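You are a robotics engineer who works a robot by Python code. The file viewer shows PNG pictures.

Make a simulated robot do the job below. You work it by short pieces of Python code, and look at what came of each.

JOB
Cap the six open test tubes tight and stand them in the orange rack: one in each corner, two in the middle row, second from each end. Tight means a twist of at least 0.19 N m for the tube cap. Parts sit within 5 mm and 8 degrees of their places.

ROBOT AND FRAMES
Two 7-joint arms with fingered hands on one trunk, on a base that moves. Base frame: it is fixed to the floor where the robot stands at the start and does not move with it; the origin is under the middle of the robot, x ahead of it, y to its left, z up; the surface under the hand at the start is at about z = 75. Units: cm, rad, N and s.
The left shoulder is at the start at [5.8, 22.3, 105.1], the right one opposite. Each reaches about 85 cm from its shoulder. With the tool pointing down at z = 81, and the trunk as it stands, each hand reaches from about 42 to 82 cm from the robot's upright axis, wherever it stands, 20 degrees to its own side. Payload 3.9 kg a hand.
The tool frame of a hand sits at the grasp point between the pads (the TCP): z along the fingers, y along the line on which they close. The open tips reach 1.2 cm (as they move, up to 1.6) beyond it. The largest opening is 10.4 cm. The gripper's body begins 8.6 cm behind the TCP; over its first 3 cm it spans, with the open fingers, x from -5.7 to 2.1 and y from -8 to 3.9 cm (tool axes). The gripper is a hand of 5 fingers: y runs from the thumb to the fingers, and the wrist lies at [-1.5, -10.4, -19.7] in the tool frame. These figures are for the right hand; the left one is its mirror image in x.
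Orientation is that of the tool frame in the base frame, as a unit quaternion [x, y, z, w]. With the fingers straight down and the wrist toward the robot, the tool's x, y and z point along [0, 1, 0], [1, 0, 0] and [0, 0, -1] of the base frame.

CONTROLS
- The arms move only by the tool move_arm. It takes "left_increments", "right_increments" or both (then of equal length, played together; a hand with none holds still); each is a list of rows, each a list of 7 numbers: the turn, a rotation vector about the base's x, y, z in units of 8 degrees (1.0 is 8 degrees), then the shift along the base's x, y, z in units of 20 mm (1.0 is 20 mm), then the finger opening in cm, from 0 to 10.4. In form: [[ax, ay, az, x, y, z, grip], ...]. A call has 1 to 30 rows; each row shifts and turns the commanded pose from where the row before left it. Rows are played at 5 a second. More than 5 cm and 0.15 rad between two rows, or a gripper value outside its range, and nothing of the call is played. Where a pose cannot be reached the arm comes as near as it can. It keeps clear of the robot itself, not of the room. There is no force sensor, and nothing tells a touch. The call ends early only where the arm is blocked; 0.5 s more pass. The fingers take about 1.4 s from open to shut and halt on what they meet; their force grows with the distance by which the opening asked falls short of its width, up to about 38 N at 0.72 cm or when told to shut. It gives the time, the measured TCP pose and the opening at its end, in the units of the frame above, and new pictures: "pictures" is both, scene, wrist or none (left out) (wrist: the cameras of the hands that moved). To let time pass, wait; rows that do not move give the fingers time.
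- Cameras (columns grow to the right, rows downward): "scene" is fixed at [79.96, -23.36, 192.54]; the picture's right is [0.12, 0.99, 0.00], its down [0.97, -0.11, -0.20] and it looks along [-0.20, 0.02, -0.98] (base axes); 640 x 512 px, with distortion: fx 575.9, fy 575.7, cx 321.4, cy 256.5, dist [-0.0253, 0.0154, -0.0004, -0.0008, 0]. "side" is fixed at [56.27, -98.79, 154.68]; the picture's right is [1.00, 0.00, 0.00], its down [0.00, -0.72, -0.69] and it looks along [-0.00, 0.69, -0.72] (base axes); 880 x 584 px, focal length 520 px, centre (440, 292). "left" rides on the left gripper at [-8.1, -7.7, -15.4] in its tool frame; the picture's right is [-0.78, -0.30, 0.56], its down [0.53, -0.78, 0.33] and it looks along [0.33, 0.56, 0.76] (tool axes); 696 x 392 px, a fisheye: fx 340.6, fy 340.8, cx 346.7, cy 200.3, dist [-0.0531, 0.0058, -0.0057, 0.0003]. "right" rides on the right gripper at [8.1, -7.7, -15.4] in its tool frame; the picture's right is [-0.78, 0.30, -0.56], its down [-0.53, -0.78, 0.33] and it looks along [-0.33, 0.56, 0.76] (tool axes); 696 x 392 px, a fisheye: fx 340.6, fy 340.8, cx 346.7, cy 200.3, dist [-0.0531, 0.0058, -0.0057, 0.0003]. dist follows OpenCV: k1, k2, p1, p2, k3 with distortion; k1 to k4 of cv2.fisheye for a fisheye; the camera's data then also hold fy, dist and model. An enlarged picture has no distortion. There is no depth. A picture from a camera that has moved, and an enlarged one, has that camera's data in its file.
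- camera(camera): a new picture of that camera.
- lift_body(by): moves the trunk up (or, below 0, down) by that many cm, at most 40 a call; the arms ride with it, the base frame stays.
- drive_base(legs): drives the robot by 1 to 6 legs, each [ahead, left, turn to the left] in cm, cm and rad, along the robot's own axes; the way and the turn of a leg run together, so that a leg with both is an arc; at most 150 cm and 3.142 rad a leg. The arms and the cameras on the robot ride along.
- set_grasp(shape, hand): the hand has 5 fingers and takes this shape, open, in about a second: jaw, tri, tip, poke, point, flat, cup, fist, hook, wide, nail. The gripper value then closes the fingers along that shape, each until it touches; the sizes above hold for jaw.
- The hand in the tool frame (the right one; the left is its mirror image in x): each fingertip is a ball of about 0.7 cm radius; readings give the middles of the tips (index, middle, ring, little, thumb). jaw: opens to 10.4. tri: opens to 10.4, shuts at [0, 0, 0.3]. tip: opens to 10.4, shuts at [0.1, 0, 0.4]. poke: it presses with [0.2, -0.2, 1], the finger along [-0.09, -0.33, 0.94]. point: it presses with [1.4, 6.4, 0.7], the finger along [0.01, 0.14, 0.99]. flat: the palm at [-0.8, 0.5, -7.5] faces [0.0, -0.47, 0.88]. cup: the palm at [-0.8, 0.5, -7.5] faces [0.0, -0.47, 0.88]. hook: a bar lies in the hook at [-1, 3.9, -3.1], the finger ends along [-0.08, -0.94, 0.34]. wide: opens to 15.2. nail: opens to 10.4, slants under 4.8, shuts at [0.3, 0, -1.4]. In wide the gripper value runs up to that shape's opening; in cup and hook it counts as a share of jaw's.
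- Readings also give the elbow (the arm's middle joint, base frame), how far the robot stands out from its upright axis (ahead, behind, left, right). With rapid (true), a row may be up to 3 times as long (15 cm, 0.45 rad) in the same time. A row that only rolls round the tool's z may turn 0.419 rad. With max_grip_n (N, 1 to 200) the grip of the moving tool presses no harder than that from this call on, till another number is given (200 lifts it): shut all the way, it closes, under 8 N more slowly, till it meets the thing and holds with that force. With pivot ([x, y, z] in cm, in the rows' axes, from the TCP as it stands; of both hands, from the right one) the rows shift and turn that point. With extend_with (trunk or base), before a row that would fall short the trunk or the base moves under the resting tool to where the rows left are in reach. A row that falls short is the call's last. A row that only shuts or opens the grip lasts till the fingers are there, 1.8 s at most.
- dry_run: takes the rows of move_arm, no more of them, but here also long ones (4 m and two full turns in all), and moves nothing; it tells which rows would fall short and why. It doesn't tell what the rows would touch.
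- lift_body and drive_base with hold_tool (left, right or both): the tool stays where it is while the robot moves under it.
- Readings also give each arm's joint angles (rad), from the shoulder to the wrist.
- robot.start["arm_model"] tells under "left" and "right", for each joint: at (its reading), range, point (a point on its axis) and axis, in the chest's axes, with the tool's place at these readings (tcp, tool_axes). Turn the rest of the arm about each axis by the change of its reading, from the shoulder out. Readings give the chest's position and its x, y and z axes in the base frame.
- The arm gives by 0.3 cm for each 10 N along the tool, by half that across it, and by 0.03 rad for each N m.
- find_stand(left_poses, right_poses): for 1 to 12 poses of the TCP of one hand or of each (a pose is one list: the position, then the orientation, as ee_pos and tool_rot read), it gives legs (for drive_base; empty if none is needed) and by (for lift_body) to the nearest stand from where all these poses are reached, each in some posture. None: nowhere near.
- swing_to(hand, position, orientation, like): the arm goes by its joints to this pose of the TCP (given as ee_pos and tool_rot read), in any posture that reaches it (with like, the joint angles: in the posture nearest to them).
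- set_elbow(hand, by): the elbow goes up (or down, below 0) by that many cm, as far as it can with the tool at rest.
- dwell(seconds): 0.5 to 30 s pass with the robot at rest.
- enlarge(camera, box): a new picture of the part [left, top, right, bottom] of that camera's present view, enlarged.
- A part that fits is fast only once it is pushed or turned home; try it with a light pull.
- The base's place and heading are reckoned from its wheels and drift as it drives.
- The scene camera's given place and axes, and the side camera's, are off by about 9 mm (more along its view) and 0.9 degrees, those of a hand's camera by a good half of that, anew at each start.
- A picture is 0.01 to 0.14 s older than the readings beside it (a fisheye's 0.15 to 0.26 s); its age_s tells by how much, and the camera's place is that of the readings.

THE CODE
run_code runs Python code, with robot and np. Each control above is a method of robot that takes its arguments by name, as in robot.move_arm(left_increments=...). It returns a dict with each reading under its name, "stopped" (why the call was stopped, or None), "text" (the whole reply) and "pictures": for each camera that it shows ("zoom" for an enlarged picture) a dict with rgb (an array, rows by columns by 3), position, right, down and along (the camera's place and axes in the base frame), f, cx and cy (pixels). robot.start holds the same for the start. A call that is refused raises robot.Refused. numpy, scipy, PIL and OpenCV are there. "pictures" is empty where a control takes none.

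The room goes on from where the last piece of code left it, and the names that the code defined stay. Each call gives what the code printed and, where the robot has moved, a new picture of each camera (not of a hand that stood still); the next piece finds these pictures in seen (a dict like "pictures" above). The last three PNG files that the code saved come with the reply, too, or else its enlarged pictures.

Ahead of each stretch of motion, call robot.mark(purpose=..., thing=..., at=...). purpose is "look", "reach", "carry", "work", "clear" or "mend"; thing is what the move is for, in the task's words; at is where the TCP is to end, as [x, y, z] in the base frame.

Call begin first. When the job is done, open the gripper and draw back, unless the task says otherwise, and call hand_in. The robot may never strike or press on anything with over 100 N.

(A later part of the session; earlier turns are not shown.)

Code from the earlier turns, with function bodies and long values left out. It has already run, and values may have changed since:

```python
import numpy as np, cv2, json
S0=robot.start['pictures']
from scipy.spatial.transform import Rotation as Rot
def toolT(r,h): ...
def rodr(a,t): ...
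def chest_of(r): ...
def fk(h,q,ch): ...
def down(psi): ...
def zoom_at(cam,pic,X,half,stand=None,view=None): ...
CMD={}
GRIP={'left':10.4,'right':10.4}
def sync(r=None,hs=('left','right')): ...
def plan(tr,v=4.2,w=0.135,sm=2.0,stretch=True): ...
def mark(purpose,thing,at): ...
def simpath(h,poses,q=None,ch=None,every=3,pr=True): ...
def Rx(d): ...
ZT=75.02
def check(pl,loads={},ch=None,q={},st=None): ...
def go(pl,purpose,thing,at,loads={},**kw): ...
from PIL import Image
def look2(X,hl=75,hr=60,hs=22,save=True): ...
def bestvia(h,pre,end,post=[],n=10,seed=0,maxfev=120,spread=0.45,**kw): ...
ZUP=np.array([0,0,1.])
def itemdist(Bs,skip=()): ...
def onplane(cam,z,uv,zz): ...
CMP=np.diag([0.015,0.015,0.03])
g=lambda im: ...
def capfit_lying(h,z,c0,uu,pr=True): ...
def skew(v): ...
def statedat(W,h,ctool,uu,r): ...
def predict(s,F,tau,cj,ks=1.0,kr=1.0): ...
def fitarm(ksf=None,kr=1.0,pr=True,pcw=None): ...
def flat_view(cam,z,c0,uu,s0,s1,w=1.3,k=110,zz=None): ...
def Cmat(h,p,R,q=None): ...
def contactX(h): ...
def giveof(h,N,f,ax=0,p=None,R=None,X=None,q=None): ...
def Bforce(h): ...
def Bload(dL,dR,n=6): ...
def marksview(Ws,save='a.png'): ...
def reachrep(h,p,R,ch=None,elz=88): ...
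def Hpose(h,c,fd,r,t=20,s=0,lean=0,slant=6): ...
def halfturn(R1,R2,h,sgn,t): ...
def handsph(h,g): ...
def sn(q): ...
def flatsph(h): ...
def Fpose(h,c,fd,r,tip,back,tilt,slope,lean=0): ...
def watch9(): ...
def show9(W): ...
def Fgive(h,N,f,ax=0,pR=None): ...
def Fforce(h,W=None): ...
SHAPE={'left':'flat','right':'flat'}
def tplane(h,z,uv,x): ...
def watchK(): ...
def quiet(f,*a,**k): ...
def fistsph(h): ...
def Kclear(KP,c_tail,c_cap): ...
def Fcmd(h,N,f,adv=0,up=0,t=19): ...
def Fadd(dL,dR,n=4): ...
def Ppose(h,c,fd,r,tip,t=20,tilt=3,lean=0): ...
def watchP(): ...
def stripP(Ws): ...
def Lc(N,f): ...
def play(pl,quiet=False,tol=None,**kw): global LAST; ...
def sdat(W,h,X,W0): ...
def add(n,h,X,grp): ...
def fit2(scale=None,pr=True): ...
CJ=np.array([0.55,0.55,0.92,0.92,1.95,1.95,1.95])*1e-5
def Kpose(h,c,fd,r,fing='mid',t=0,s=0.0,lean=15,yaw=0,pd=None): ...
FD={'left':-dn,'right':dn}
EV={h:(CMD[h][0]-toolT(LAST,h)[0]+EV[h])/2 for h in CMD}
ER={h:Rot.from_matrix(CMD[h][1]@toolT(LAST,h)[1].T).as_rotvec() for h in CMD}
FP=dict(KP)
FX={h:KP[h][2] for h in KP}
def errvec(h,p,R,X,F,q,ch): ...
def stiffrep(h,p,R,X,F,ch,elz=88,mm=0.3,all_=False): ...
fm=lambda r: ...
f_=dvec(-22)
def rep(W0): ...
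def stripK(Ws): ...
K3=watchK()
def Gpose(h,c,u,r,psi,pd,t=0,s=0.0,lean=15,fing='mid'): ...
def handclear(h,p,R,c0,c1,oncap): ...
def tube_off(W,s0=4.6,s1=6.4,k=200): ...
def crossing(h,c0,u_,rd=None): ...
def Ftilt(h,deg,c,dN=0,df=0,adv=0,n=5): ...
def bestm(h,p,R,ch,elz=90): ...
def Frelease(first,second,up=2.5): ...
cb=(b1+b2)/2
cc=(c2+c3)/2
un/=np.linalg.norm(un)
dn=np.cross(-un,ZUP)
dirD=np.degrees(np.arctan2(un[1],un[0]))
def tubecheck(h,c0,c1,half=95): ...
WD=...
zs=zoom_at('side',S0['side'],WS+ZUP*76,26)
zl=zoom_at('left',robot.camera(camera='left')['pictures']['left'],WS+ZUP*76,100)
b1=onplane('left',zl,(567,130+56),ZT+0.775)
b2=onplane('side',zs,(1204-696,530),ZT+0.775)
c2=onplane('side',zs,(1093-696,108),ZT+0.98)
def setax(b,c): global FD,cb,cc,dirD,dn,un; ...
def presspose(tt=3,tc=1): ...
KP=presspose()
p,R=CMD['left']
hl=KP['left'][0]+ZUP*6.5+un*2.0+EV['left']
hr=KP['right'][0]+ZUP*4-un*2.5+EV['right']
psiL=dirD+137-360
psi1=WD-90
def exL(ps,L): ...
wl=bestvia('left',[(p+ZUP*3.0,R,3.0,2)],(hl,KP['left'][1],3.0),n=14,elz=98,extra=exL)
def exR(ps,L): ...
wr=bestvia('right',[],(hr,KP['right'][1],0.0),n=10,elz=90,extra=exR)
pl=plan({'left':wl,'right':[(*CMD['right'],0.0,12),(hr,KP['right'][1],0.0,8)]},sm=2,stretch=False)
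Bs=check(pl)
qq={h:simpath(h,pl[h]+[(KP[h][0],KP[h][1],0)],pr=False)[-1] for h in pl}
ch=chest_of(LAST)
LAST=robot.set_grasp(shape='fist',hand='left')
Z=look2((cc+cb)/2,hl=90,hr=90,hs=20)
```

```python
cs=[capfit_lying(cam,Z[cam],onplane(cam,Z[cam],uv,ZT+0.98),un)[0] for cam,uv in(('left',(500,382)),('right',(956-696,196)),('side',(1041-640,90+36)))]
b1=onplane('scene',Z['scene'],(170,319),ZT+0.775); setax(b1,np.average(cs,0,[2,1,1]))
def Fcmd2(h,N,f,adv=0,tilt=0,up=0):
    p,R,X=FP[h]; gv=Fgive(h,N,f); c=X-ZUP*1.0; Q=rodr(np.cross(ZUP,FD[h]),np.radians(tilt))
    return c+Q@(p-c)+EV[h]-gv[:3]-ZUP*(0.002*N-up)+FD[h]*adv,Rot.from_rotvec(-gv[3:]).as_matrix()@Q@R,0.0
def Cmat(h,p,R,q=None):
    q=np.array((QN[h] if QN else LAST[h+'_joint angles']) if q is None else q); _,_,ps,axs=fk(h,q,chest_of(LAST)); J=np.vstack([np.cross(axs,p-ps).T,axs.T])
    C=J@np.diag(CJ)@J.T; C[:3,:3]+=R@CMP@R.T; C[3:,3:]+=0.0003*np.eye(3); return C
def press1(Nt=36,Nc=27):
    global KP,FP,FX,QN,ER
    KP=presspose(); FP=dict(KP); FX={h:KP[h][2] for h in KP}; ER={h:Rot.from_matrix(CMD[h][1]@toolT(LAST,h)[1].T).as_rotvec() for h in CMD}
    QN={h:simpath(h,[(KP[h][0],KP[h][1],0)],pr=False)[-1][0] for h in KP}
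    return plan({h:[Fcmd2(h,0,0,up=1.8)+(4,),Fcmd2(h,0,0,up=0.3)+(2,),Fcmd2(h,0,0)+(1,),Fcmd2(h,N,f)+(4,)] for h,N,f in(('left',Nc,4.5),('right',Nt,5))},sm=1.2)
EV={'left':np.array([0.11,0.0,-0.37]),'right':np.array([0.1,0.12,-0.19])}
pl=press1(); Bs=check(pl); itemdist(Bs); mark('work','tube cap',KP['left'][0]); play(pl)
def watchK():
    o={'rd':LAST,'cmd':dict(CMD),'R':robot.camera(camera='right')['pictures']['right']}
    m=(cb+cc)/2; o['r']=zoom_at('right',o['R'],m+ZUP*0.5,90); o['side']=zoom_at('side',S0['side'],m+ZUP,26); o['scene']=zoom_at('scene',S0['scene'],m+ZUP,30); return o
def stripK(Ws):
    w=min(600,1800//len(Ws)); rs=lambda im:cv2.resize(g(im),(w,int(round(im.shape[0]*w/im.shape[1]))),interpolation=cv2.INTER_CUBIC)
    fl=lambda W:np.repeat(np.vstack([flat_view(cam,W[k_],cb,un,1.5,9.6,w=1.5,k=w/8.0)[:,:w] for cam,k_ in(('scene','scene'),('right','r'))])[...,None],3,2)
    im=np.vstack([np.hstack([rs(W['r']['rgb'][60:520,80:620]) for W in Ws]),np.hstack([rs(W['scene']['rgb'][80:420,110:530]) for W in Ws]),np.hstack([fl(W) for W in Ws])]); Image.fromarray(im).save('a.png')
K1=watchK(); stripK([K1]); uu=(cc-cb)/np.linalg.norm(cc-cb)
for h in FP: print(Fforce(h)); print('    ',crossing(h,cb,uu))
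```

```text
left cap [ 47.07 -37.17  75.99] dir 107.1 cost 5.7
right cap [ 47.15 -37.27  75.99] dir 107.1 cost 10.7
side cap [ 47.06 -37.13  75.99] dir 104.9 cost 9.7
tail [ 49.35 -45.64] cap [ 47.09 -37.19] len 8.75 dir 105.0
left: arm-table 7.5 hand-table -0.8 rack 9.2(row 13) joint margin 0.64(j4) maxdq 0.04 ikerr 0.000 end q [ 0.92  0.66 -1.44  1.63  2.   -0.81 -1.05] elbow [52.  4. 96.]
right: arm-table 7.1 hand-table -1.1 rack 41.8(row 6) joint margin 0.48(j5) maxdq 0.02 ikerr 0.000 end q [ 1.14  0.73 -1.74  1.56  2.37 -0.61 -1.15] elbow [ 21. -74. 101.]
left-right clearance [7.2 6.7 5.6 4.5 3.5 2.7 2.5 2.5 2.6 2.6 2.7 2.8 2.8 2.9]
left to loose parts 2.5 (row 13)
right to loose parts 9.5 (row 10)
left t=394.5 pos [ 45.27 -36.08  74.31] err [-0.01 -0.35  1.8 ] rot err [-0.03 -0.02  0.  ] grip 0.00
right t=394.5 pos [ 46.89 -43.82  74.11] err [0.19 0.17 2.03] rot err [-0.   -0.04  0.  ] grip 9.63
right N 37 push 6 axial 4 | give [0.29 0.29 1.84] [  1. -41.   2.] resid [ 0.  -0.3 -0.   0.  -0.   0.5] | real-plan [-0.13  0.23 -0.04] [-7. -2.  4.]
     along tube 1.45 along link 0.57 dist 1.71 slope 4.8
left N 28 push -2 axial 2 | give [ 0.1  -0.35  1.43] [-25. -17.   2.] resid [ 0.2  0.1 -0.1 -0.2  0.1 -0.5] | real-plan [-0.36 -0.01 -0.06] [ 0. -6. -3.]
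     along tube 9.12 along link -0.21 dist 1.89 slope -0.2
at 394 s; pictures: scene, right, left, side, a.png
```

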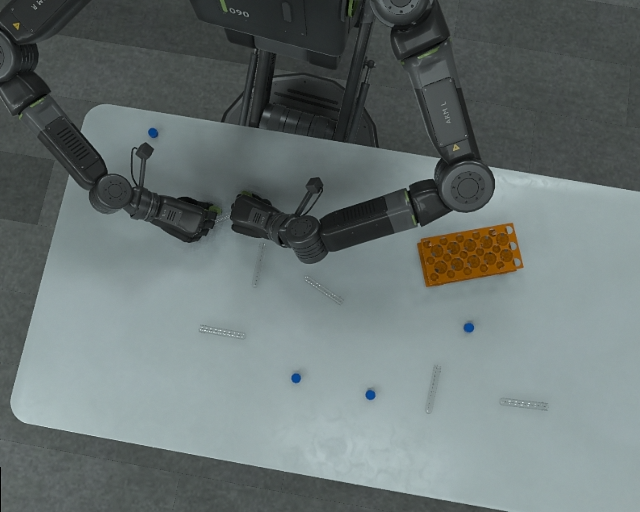

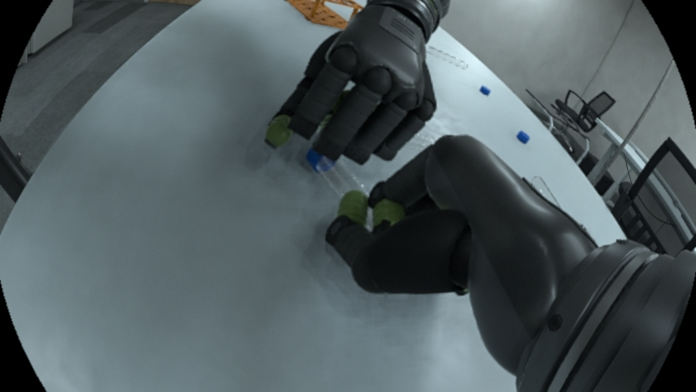

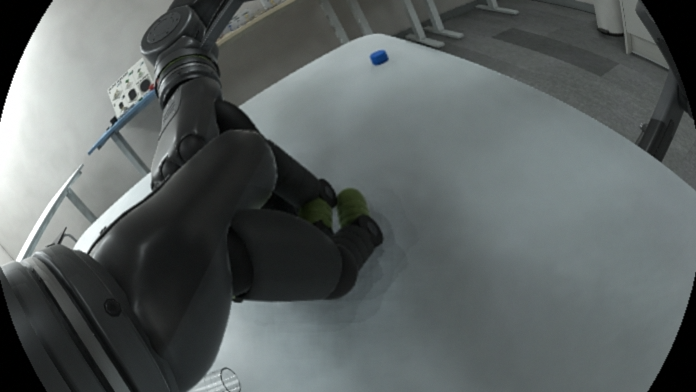

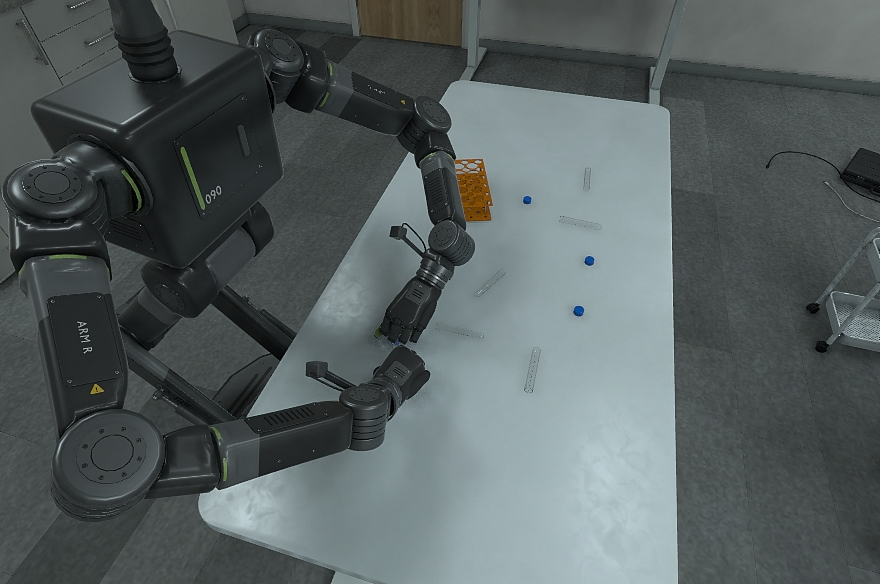

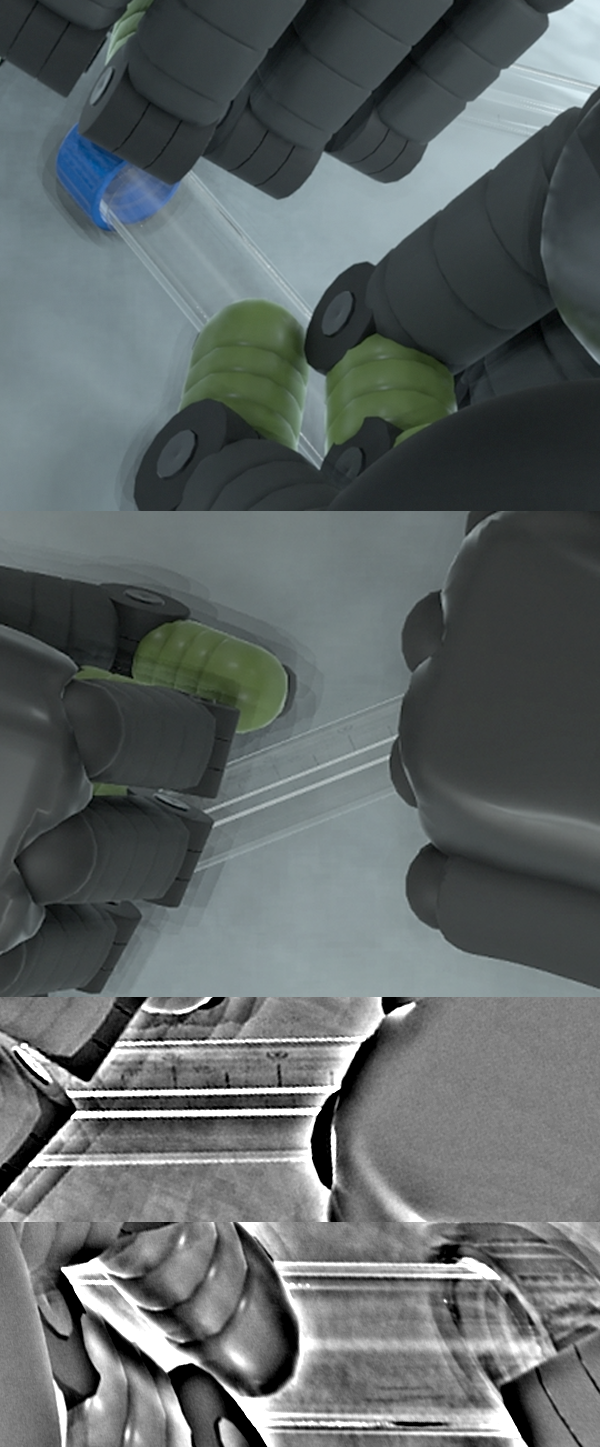

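```python
import inspect
import linecache
ks=sorted([k for k in linecache.cache if k.startswith('code')],key=lambda s:int(s[4:]))
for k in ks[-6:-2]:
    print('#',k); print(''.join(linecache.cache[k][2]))
for h in FP: print(Fforce(h)); print(crossing(h,cb,un))
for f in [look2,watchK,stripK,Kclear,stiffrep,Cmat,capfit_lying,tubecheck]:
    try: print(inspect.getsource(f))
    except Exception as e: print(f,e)
```

```text
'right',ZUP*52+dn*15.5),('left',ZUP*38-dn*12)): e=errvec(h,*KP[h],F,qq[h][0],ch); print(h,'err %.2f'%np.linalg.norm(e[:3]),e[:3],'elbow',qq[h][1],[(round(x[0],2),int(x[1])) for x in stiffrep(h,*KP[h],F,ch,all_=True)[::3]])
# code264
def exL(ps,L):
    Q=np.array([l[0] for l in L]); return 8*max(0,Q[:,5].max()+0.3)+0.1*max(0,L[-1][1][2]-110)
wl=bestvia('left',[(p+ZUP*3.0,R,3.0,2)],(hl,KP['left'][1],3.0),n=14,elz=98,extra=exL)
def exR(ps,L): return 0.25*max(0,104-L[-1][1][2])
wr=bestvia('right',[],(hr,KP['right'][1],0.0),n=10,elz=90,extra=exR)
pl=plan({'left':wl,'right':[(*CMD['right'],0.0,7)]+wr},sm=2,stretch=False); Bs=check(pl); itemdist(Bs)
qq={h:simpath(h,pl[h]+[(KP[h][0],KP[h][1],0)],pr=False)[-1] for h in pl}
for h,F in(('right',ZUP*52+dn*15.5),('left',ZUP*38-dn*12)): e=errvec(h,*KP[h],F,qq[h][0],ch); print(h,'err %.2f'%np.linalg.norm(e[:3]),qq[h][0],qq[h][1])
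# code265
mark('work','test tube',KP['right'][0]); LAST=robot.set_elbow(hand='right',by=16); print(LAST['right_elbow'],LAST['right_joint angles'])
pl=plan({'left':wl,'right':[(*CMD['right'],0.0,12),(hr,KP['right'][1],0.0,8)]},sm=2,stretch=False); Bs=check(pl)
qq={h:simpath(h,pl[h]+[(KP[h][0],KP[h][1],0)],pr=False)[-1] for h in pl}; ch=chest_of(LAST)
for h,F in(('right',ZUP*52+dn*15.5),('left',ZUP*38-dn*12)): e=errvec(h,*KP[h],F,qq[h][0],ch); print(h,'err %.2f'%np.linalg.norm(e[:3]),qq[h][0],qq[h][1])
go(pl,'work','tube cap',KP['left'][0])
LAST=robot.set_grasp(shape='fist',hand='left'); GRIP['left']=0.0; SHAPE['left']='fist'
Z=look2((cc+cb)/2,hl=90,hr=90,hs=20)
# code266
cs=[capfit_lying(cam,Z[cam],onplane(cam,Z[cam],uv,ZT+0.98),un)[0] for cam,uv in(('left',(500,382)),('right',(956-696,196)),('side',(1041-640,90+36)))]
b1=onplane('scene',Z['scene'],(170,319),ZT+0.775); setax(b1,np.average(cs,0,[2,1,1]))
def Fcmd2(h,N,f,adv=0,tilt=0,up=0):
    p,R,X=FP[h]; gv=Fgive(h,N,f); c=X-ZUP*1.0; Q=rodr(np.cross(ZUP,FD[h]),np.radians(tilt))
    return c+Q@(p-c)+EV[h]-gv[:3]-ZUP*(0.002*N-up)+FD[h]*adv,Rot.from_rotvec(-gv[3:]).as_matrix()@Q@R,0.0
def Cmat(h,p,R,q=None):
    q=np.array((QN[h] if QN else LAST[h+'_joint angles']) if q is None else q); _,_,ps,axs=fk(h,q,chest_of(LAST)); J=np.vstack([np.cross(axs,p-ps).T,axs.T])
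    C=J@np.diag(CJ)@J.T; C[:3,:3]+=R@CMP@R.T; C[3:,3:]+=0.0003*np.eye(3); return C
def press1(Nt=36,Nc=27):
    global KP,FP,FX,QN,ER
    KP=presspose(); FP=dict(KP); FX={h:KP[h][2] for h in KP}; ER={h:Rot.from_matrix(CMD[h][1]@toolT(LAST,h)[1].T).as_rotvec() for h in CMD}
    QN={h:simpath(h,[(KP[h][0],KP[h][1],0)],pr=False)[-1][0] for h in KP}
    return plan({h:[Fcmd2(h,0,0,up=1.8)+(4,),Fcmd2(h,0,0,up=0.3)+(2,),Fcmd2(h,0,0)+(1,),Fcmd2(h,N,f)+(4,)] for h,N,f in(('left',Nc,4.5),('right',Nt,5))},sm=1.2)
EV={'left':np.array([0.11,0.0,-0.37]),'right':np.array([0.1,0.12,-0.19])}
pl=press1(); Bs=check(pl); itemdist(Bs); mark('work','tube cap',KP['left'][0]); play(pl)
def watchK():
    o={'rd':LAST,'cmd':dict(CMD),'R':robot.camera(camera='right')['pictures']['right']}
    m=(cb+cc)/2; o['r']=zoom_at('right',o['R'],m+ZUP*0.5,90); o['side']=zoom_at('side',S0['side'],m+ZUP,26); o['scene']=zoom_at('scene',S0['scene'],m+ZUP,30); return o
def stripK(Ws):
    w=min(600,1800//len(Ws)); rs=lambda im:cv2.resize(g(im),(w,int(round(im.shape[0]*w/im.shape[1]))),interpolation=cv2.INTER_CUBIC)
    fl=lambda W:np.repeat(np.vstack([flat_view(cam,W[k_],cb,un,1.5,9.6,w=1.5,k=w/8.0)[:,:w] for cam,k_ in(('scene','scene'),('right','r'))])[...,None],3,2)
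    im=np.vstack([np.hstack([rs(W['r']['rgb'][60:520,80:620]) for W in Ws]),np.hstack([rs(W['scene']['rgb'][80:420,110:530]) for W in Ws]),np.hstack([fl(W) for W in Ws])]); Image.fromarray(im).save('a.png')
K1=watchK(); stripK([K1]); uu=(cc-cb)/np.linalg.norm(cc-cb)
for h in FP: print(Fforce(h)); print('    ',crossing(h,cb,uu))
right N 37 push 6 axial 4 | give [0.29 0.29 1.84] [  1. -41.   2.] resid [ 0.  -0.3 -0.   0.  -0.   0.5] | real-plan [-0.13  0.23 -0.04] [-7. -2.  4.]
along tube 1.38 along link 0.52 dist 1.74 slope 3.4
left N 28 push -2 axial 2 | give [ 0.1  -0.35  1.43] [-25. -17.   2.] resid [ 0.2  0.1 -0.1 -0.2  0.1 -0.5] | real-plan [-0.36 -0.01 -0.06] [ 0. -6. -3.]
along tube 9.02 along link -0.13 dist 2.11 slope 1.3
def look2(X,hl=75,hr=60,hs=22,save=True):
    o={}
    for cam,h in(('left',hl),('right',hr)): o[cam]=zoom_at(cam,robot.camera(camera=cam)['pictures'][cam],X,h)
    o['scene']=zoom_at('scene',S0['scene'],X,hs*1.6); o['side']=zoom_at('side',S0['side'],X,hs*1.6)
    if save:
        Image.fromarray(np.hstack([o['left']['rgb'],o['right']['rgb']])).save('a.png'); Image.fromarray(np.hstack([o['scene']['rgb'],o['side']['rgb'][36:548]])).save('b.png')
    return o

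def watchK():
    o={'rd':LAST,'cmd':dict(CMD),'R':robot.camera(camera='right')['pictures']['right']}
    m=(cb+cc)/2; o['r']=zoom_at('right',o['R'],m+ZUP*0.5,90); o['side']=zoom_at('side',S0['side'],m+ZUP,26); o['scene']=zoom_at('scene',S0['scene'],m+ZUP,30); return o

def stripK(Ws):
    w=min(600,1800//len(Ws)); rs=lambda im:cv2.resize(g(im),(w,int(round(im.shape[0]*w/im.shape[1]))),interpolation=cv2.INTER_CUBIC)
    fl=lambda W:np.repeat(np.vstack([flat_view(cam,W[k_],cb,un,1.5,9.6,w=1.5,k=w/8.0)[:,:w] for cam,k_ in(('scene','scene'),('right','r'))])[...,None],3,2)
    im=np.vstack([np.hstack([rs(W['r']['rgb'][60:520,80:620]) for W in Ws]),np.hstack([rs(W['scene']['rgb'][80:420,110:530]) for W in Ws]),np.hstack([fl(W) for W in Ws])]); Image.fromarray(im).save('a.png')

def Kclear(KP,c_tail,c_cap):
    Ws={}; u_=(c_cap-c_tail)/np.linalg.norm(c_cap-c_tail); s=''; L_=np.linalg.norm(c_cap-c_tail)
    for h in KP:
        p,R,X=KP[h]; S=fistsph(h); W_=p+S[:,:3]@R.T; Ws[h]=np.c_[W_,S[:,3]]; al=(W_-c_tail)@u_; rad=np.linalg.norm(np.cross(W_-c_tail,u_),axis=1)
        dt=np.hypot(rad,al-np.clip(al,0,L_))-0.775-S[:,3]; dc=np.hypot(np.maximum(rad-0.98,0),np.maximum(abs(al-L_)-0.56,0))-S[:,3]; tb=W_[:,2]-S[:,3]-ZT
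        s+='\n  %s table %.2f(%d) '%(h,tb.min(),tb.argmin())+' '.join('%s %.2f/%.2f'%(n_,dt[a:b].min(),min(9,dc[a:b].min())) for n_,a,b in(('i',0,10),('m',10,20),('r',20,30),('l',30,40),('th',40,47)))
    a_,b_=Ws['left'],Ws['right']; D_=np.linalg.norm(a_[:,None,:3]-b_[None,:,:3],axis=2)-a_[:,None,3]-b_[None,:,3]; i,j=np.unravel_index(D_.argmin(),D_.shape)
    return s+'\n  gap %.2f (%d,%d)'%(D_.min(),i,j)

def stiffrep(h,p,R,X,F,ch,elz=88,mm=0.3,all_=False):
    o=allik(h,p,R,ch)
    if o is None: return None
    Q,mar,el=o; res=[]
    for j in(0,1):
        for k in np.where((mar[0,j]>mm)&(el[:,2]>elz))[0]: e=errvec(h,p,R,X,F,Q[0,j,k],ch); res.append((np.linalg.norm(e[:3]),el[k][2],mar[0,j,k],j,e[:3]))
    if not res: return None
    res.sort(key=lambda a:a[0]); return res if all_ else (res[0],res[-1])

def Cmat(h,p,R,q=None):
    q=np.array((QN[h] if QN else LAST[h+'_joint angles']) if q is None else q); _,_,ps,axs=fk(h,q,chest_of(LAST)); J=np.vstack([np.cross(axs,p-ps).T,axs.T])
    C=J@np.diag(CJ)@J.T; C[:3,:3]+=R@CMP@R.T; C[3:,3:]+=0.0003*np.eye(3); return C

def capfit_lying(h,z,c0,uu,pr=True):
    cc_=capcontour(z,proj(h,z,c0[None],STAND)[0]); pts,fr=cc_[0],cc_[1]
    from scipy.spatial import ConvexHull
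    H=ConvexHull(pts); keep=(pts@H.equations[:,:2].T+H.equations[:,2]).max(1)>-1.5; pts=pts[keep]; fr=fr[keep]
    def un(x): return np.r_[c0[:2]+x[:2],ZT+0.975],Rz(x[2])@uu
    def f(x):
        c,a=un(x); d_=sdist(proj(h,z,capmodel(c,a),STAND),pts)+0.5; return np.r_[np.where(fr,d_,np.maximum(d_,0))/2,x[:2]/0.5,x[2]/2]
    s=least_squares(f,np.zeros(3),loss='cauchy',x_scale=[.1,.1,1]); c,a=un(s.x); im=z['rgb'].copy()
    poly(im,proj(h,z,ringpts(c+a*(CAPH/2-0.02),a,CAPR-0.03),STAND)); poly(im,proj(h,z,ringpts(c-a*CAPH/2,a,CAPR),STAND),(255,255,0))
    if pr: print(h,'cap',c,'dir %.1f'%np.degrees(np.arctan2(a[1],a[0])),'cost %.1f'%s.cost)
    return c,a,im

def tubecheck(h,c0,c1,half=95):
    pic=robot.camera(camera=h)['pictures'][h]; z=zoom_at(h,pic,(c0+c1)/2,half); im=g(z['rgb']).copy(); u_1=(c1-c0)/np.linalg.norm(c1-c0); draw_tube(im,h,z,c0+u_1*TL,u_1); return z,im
at 394 s; pictures: none, as the robot has not moved
```

```python
cT=cb+uu*1.4
pl={'left':Ftilt('left',0,cc,dN=8,df=13,adv=0.0,n=6),'right':Ftilt('right',-3,cT,dN=13,df=10,adv=0.0,n=6)}
mark('work','tube cap',KP['left'][0]); play(pl)
K2=watchK(); stripK([K1,K2]); rep(K1)
for h in FP: print('    ',crossing(h,cb,uu))
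```

```text
left t=396.0 pos [ 44.97 -36.27  74.3 ] err [ 0.45 -0.56  2.26] rot err [-0.03 -0.02  0.02] grip 0.00
right t=396.0 pos [ 47.04 -43.88  73.95] err [0.07 0.1  2.5 ] rot err [-0.   -0.05 -0.  ] grip 9.63
right N 47 push 14 axial 2 | give [0.17 0.22 2.31] [ -0. -52.  -3.] resid [ 0.2 -0.3 -0.2  0.9 -0.3  1. ] | real-plan [ 0.02  0.17 -0.2 ] [  2. -47.   0.]
   contact moved fwd -0.00 axial -0.10 up -0.07
left N 35 push 6 axial -1 | give [ 0.56 -0.56  1.89] [-34. -16.  14.] resid [ 0.8  0.6 -0.1  0.4 -1.1 -1.2] | real-plan [-0.66 -0.2  -0.07] [ 2. -5. -6.]
   contact moved fwd 0.34 axial -0.12 up -0.02
     along tube 1.31 along link 0.51 dist 1.64 slope 2.3
     along tube 9.36 along link -0.70 dist 1.88 slope -0.1
at 396 s; pictures: scene, side, a.png
```

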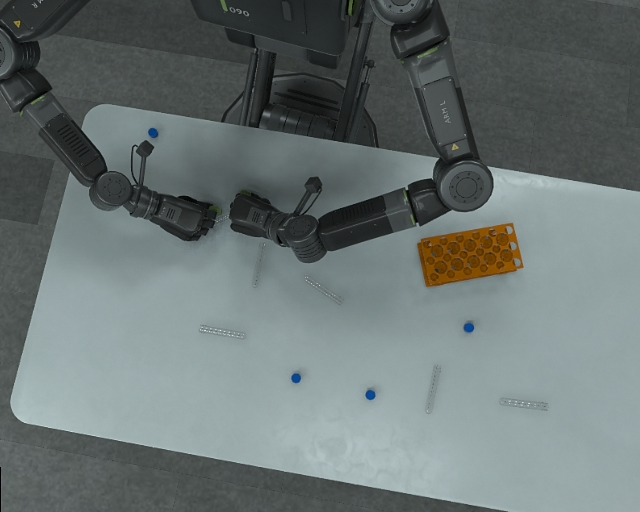

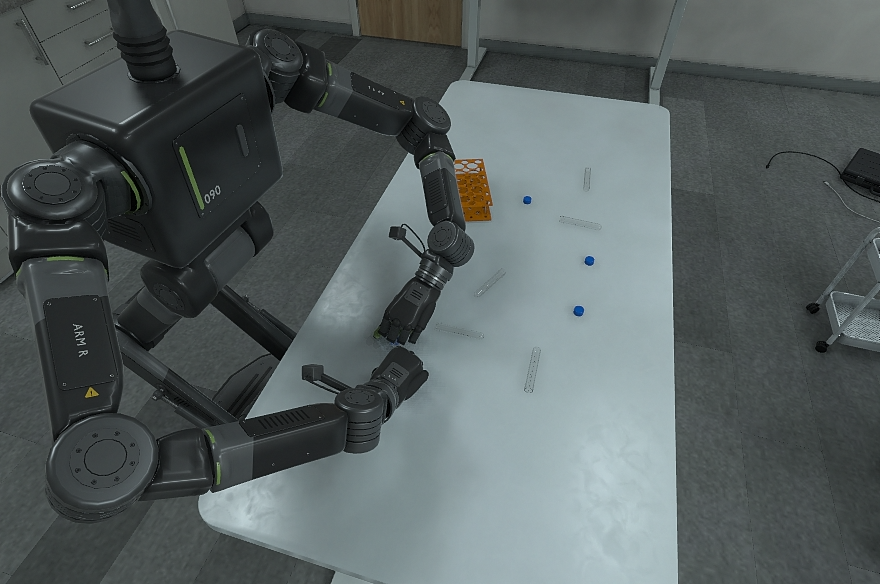

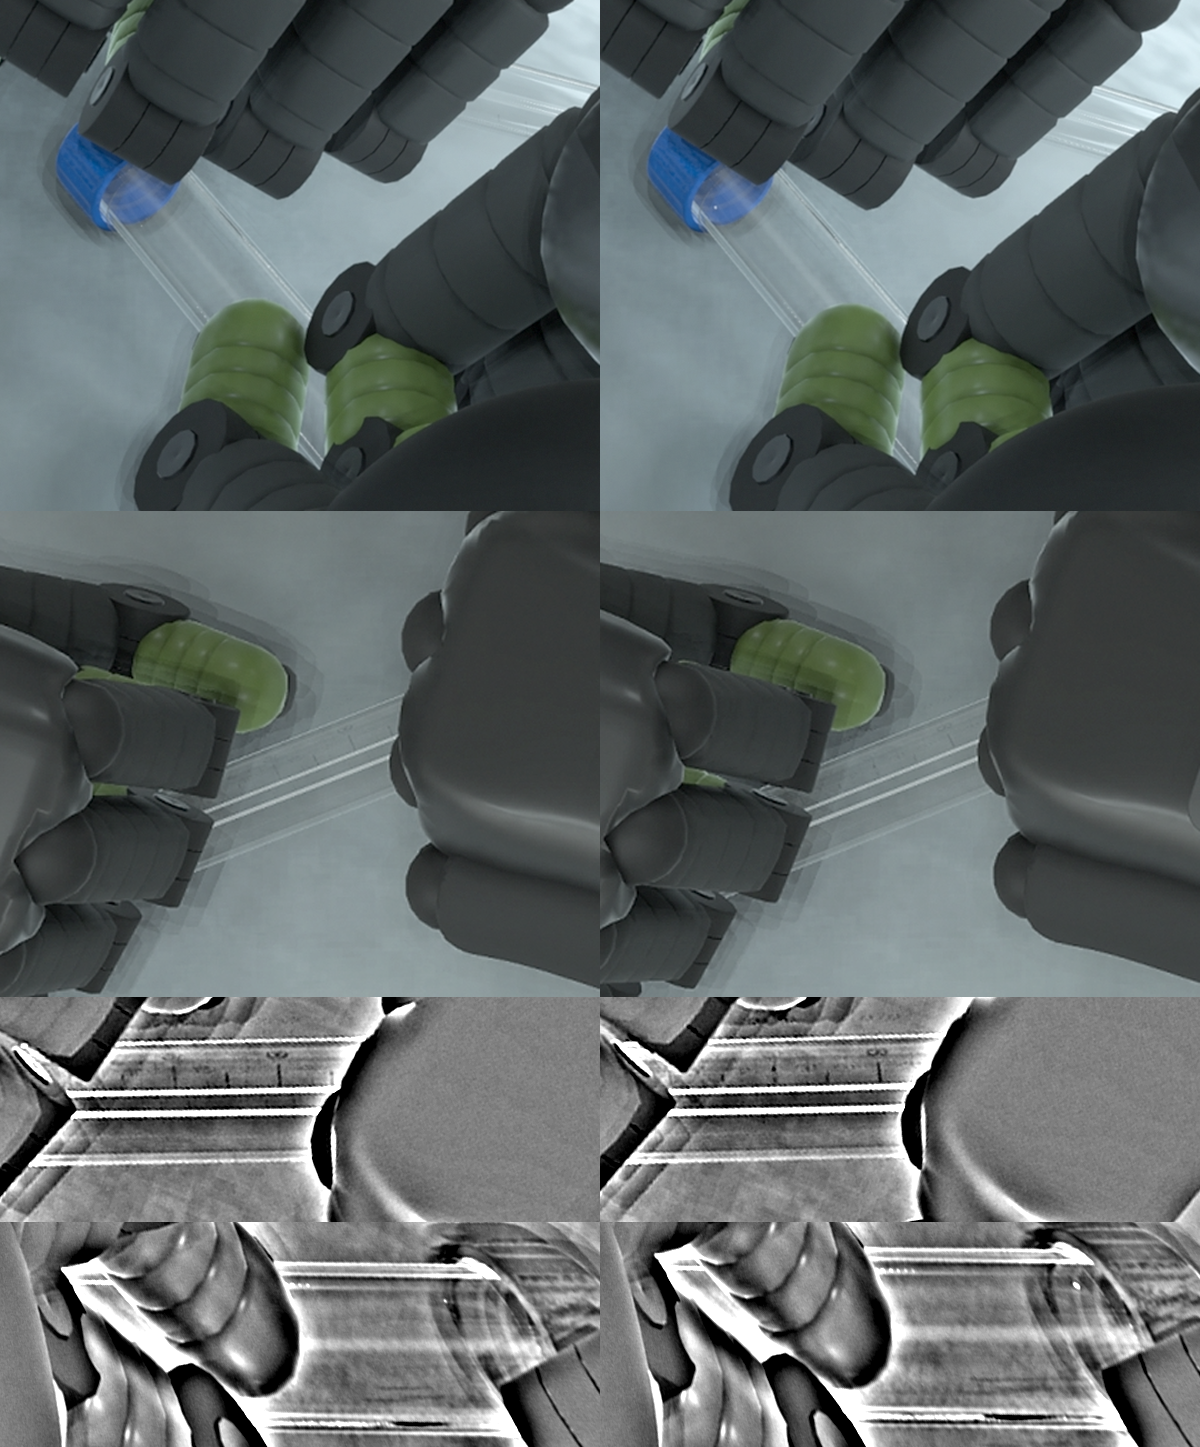

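```python
pl={'left':Ftilt('left',0,cc,dN=1,df=0,adv=0.0,n=5),'right':Ftilt('right',-3,cT,dN=2,df=0,adv=0.35,n=5)}
mark('work','tube cap',KP['left'][0]); play(pl)
K3=watchK(); stripK([K1,K2,K3]); rep(K2)
for h in FP: print('    ',crossing(h,cb,uu))
```

```text
left t=396.8 pos [ 45.44 -36.35  74.49] err [ 0.93 -0.65  2.51] rot err [-0.04 -0.02  0.02] grip 0.00
right t=396.8 pos [ 47.58 -43.85  74.18] err [0.21 0.01 2.92] rot err [-0.01 -0.02 -0.  ] grip 9.63
time: 396.8
left_ee_pos: [45.44, -36.35, 74.49]
left_tool_rot: [0.955, -0.216, -0.155, 0.134]
left_grip_width: 0.0
left_shape: fist
left_fingertips: [[-0.65, -0.5, -5.84], [1.01, -0.82, -5.49], [2.52, -1.01, -6.39], [3.68, -0.97, -6.67], [-1.91, 1.79, -2.03]]
left_joint angles: [0.942, 0.677, -1.419, 1.691, 1.981, -0.794, -1.021]
left_elbow: [51.78, 4.55, 96.67]
right_ee_pos: [47.58, -43.85, 74.18]
right_tool_rot: [0.275, 0.937, 0.202, -0.081]
right_grip_width: 9.63
right_shape: fist
right_fingertips: [[0.62, -0.46, -5.71], [-0.91, -0.66, -5.49], [-2.54, -0.9, -6.35], [-3.66, -0.96, -6.59], [1.87, 1.83, -1.92]]
right_joint angles: [1.131, 0.775, -1.677, 1.637, 2.346, -0.571, -1.194]
right_elbow: [19.79, -74.13, 101.34]
left joints allow a turn about the tool's z of: [2.443, -0.349]
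right joints allow a turn about the tool's z of: [0.873, -2.443]
trunk travel left (down, up): [-25.5, 13.6]
robot x, y, heading: [14.03, -24.14, -0.389]
stands out: [46.5, 39.1, 48.3, 50.9]
chest position: [13.27, -24.16, 113.98]
chest axes: [[0.9208, -0.3836, -0.071], [0.3846, 0.9231, 0.0001], [0.0655, -0.0274, 0.9975]]
stopped in row 2 (right hand): the arm was blocked; the commanded pose is now the measured one
Traceback (most recent call last):
  File "code270", line 2, in <module>
    mark('work','tube cap',KP['left'][0]); play(pl)
                                           ~~~~^^^^
  File "code244", line 17, in play
    if bad: print(r['text']); raise RuntimeError('move fell short or stopped')
                              ^^^^^^^^^^^^^^^^^^^^^^^^^^^^^^^^^^^^^^^^^^^^^^^^
RuntimeError: move fell short or stopped
at 397 s; pictures: scene, right, left, side
```

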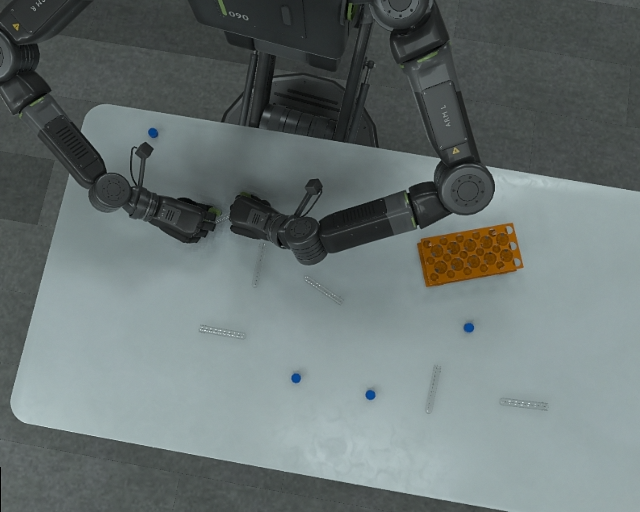

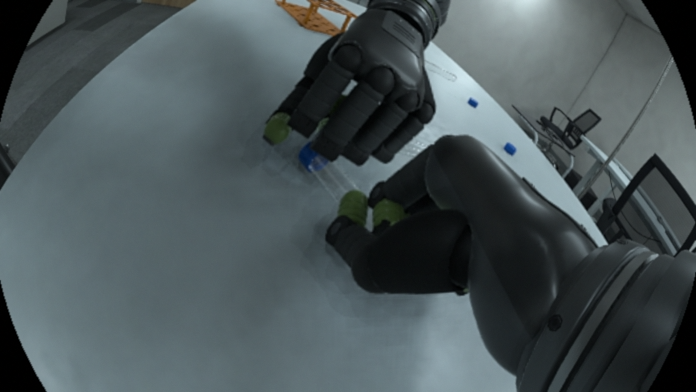

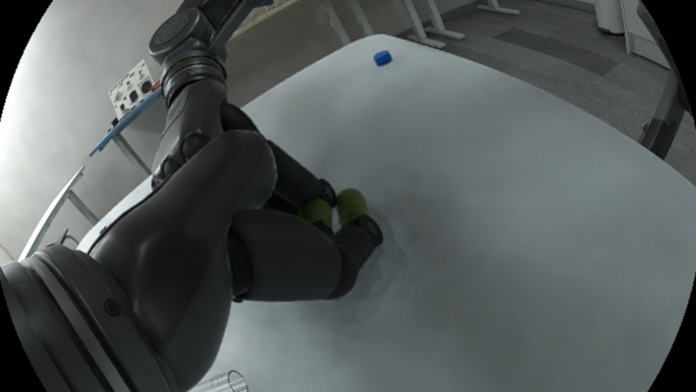

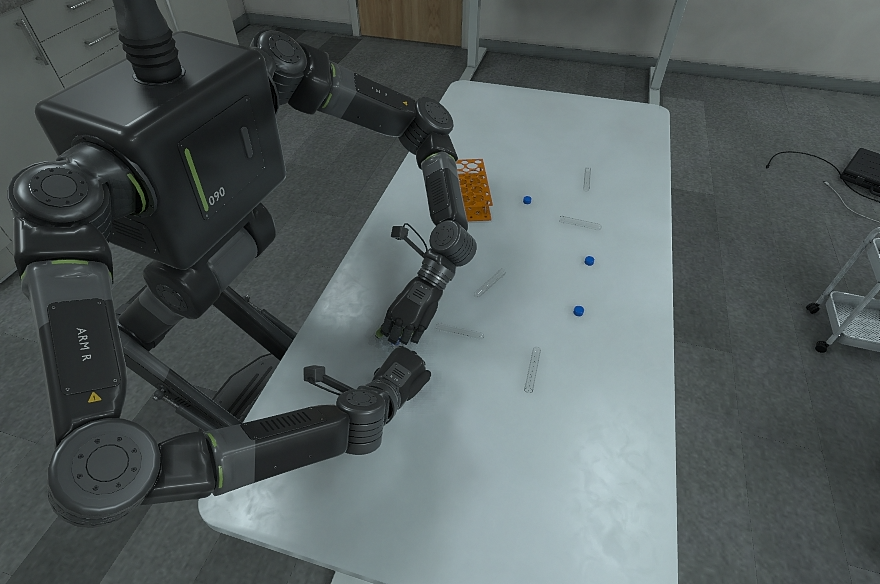

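```python
K3=watchK(); stripK([K1,K2,K3])
for h in FP: print(h,crossing(h,cb,uu))
for W in (K1,K2,K3): print(W['rd']['chest position'] if 'chest position' in W['rd'] else [k for k in W['rd'].keys()])
for W in (K1,K2,K3): print(W['rd']['chest axes'], W['rd']['left_joint angles'], W['rd']['right_joint angles'])
```

```text
right along tube 0.70 along link -0.19 dist 1.91 slope 1.0
left along tube 8.76 along link -0.08 dist 2.09 slope -0.6
[12.83, -24.15, 113.99]
[12.66, -24.02, 114.07]
[13.27, -24.16, 113.98]
[[0.9209, -0.3844, -0.0648], [0.3852, 0.9228, 0.0004], [0.0597, -0.0253, 0.9979]] [0.942, 0.675, -1.429, 1.676, 1.997, -0.796, -1.035] [1.18, 0.747, -1.737, 1.609, 2.356, -0.597, -1.134]
[[0.921, -0.3844, -0.0633], [0.3853, 0.9228, 0.0006], [0.0581, -0.0249, 0.998]] [0.941, 0.667, -1.429, 1.67, 1.993, -0.799, -1.031] [1.143, 0.761, -1.702, 1.616, 2.358, -0.579, -1.19]
[[0.9208, -0.3836, -0.071], [0.3846, 0.9231, 0.0001], [0.0655, -0.0274, 0.9975]] [0.942, 0.677, -1.419, 1.691, 1.981, -0.794, -1.021] [1.131, 0.775, -1.677, 1.637, 2.346, -0.571, -1.194]
at 397 s; pictures: a.png
```

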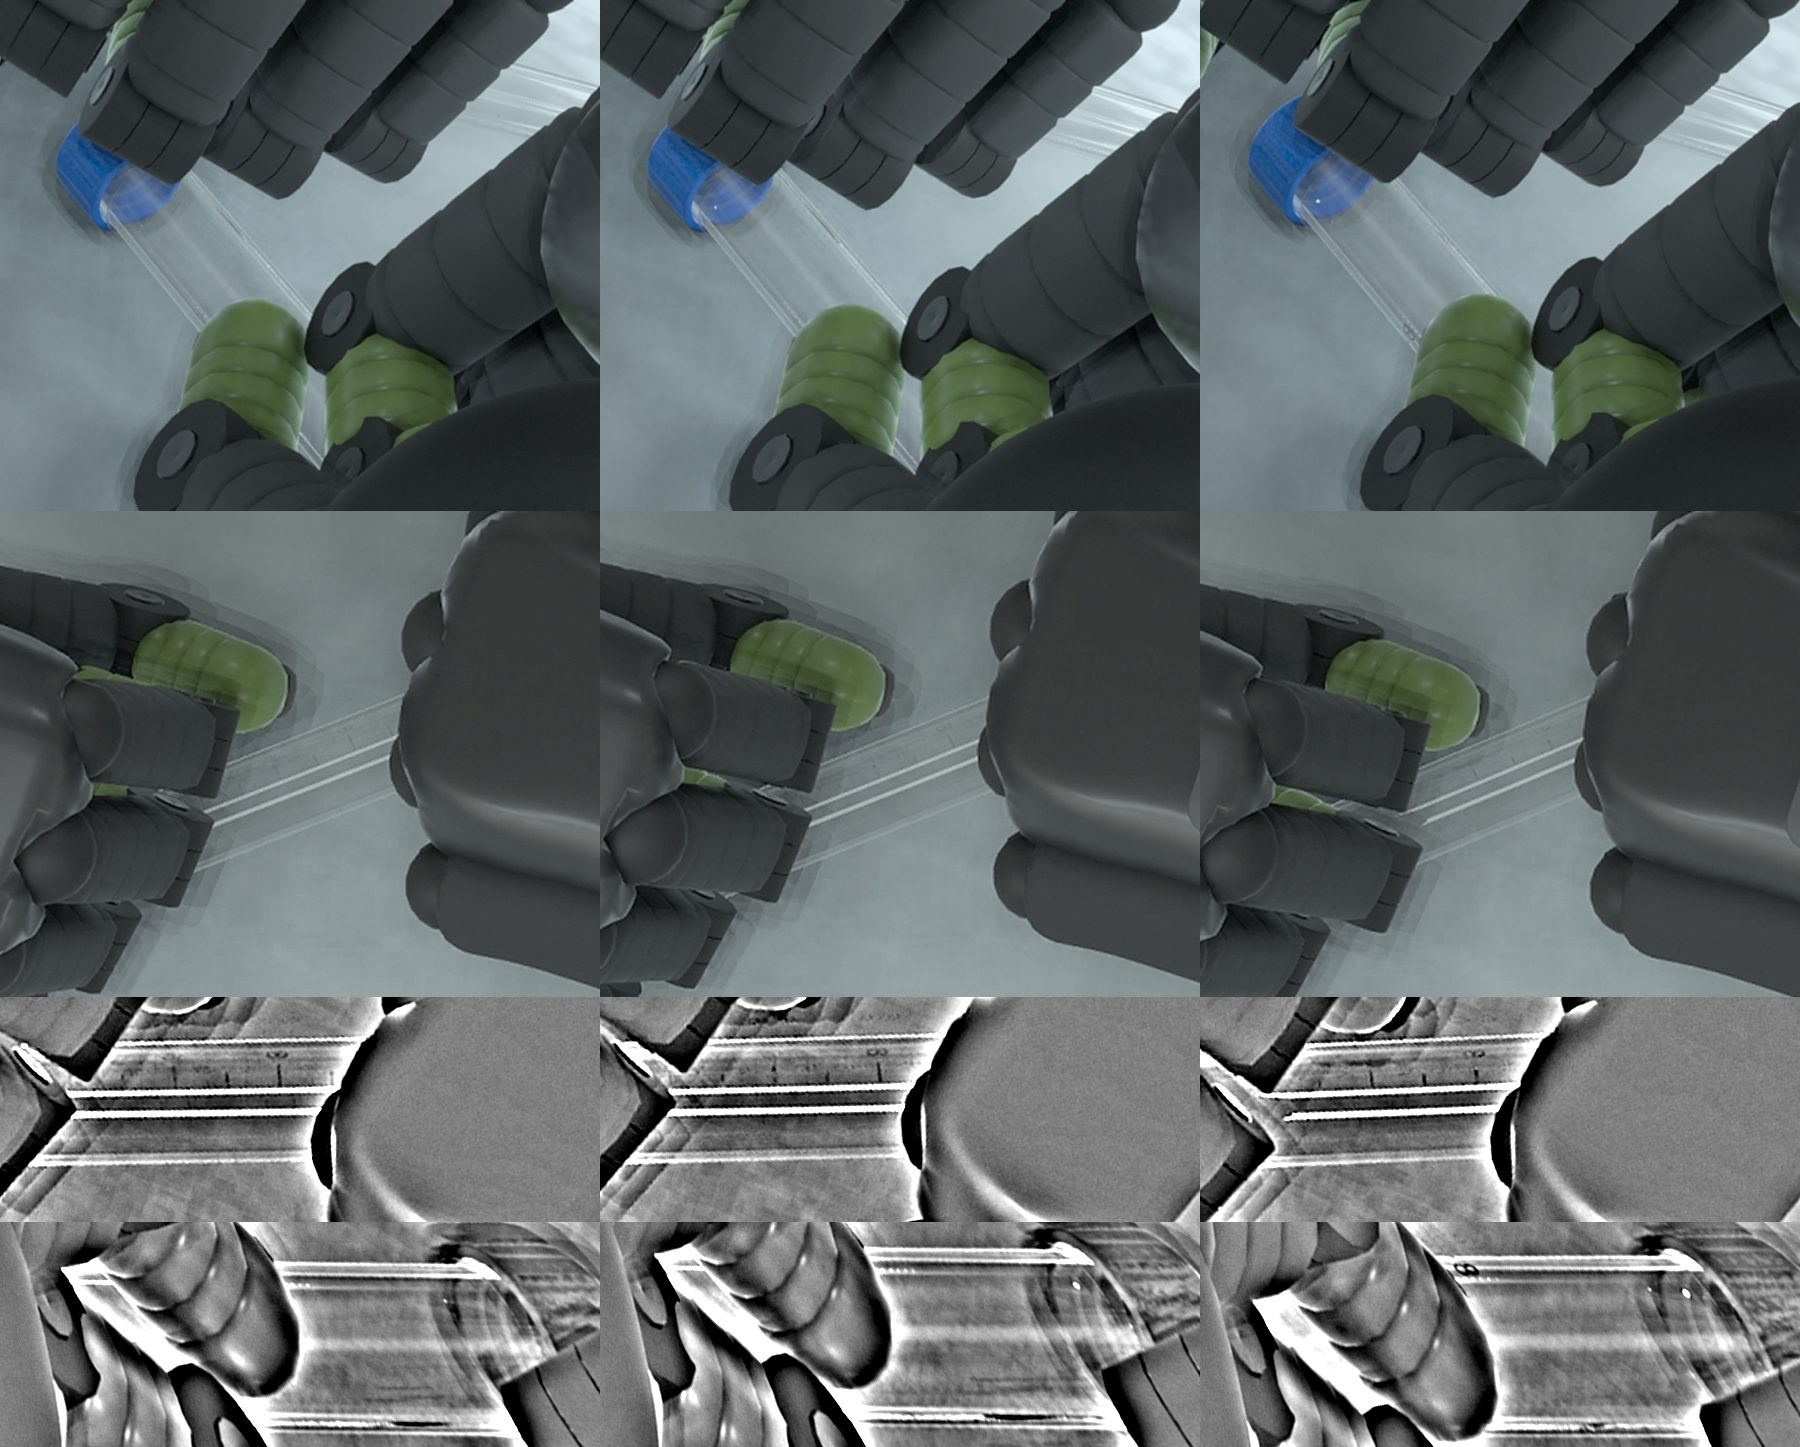

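```python
sync(); QN=None
cb2=cb-dn*0.1; cc2=cc+dn*0.2; u2=(cc2-cb2)/np.linalg.norm(cc2-cb2)
for h in FP: print(h,crossing(h,cb2,u2))
FP={}; FX={'right':cb2+u2*0.75+ZUP*0.775,'left':cb2+u2*8.55+ZUP*0.98}
for h,gap in(('right',0.1),('left',0.03)):
    p,R=toolT(LAST,h); FP[h]=(p-ZUP*gap,R,FX[h]); EV[h]=np.zeros(3); ER[h]=np.zeros(3)
def Fkey(h,N,f,adv=0,tilt=0,up=0,Ntot=0):
    p,R,g_=Fcmd2(h,N,f,adv,tilt,up); return p-f_3*(-0.0015*Ntot),R,g_
f_3=np.r_[f_[:2],0]
pl=plan({'right':[Fkey('right',0,0,tilt=1)+(1,),Fkey('right',42,11,tilt=2,Ntot=75)+(5,)],'left':[Fkey('left',0,0)+(1,),Fkey('left',33,9,Ntot=75)+(5,)]},sm=1.0)
for h in pl: print(h,len(pl[h]),pl[h][-1][0]-pl[h][0][0])
mark('work','tube cap',FP['left'][0]); play(pl)
K4=watchK(); stripK([K3,K4]); rep(K3)
for h in FP: print('    ',crossing(h,cb2,u2))
print(LAST['chest position'],LAST['chest axes'][0])
```

```text
right along tube 0.78 along link -0.09 dist 1.91 slope 1.0
left along tube 8.55 along link 0.20 dist 2.09 slope -0.6
right 8 [-0.2  -0.1  -2.19]
left 8 [-0.65  0.34 -1.87]
right t=399.1 pos [ 47.4  -43.88  74.04] err [0.02 0.07 2.05] rot err [ 0.01 -0.03  0.01] grip 9.63
left t=399.1 pos [ 45.08 -36.65  74.27] err [ 0.29 -0.64  1.65] rot err [-0.02 -0.02 -0.  ] grip 0.00
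right N 40 push 13 axial 3 | give [0.02 0.07 2.05] [  5. -30.  10.] resid [ 0.6  1.1 -1.2 -0.8 -2.2 -1.6] | real-plan [-0.18 -0.03 -0.04] [-5. 44. 12.]
   contact moved fwd -0.06 axial 0.02 up -0.21
left N 29 push -1 axial -7 | give [ 0.29 -0.64  1.65] [-19. -18.  -1.] resid [ 0.  -0.1 -0.1 -0.3  0.1 -0.1] | real-plan [-0.36 -0.3  -0.19] [ 12.  -4. -12.]
   contact moved fwd 0.46 axial -0.24 up -0.23
     along tube 0.85 along link 0.01 dist 1.70 slope 3.1
     along tube 8.75 along link -0.42 dist 1.87 slope 0.4
[12.6, -23.82, 113.95] [0.921, -0.3845, -0.063]
at 399 s; pictures: scene, left, side, a.png
```

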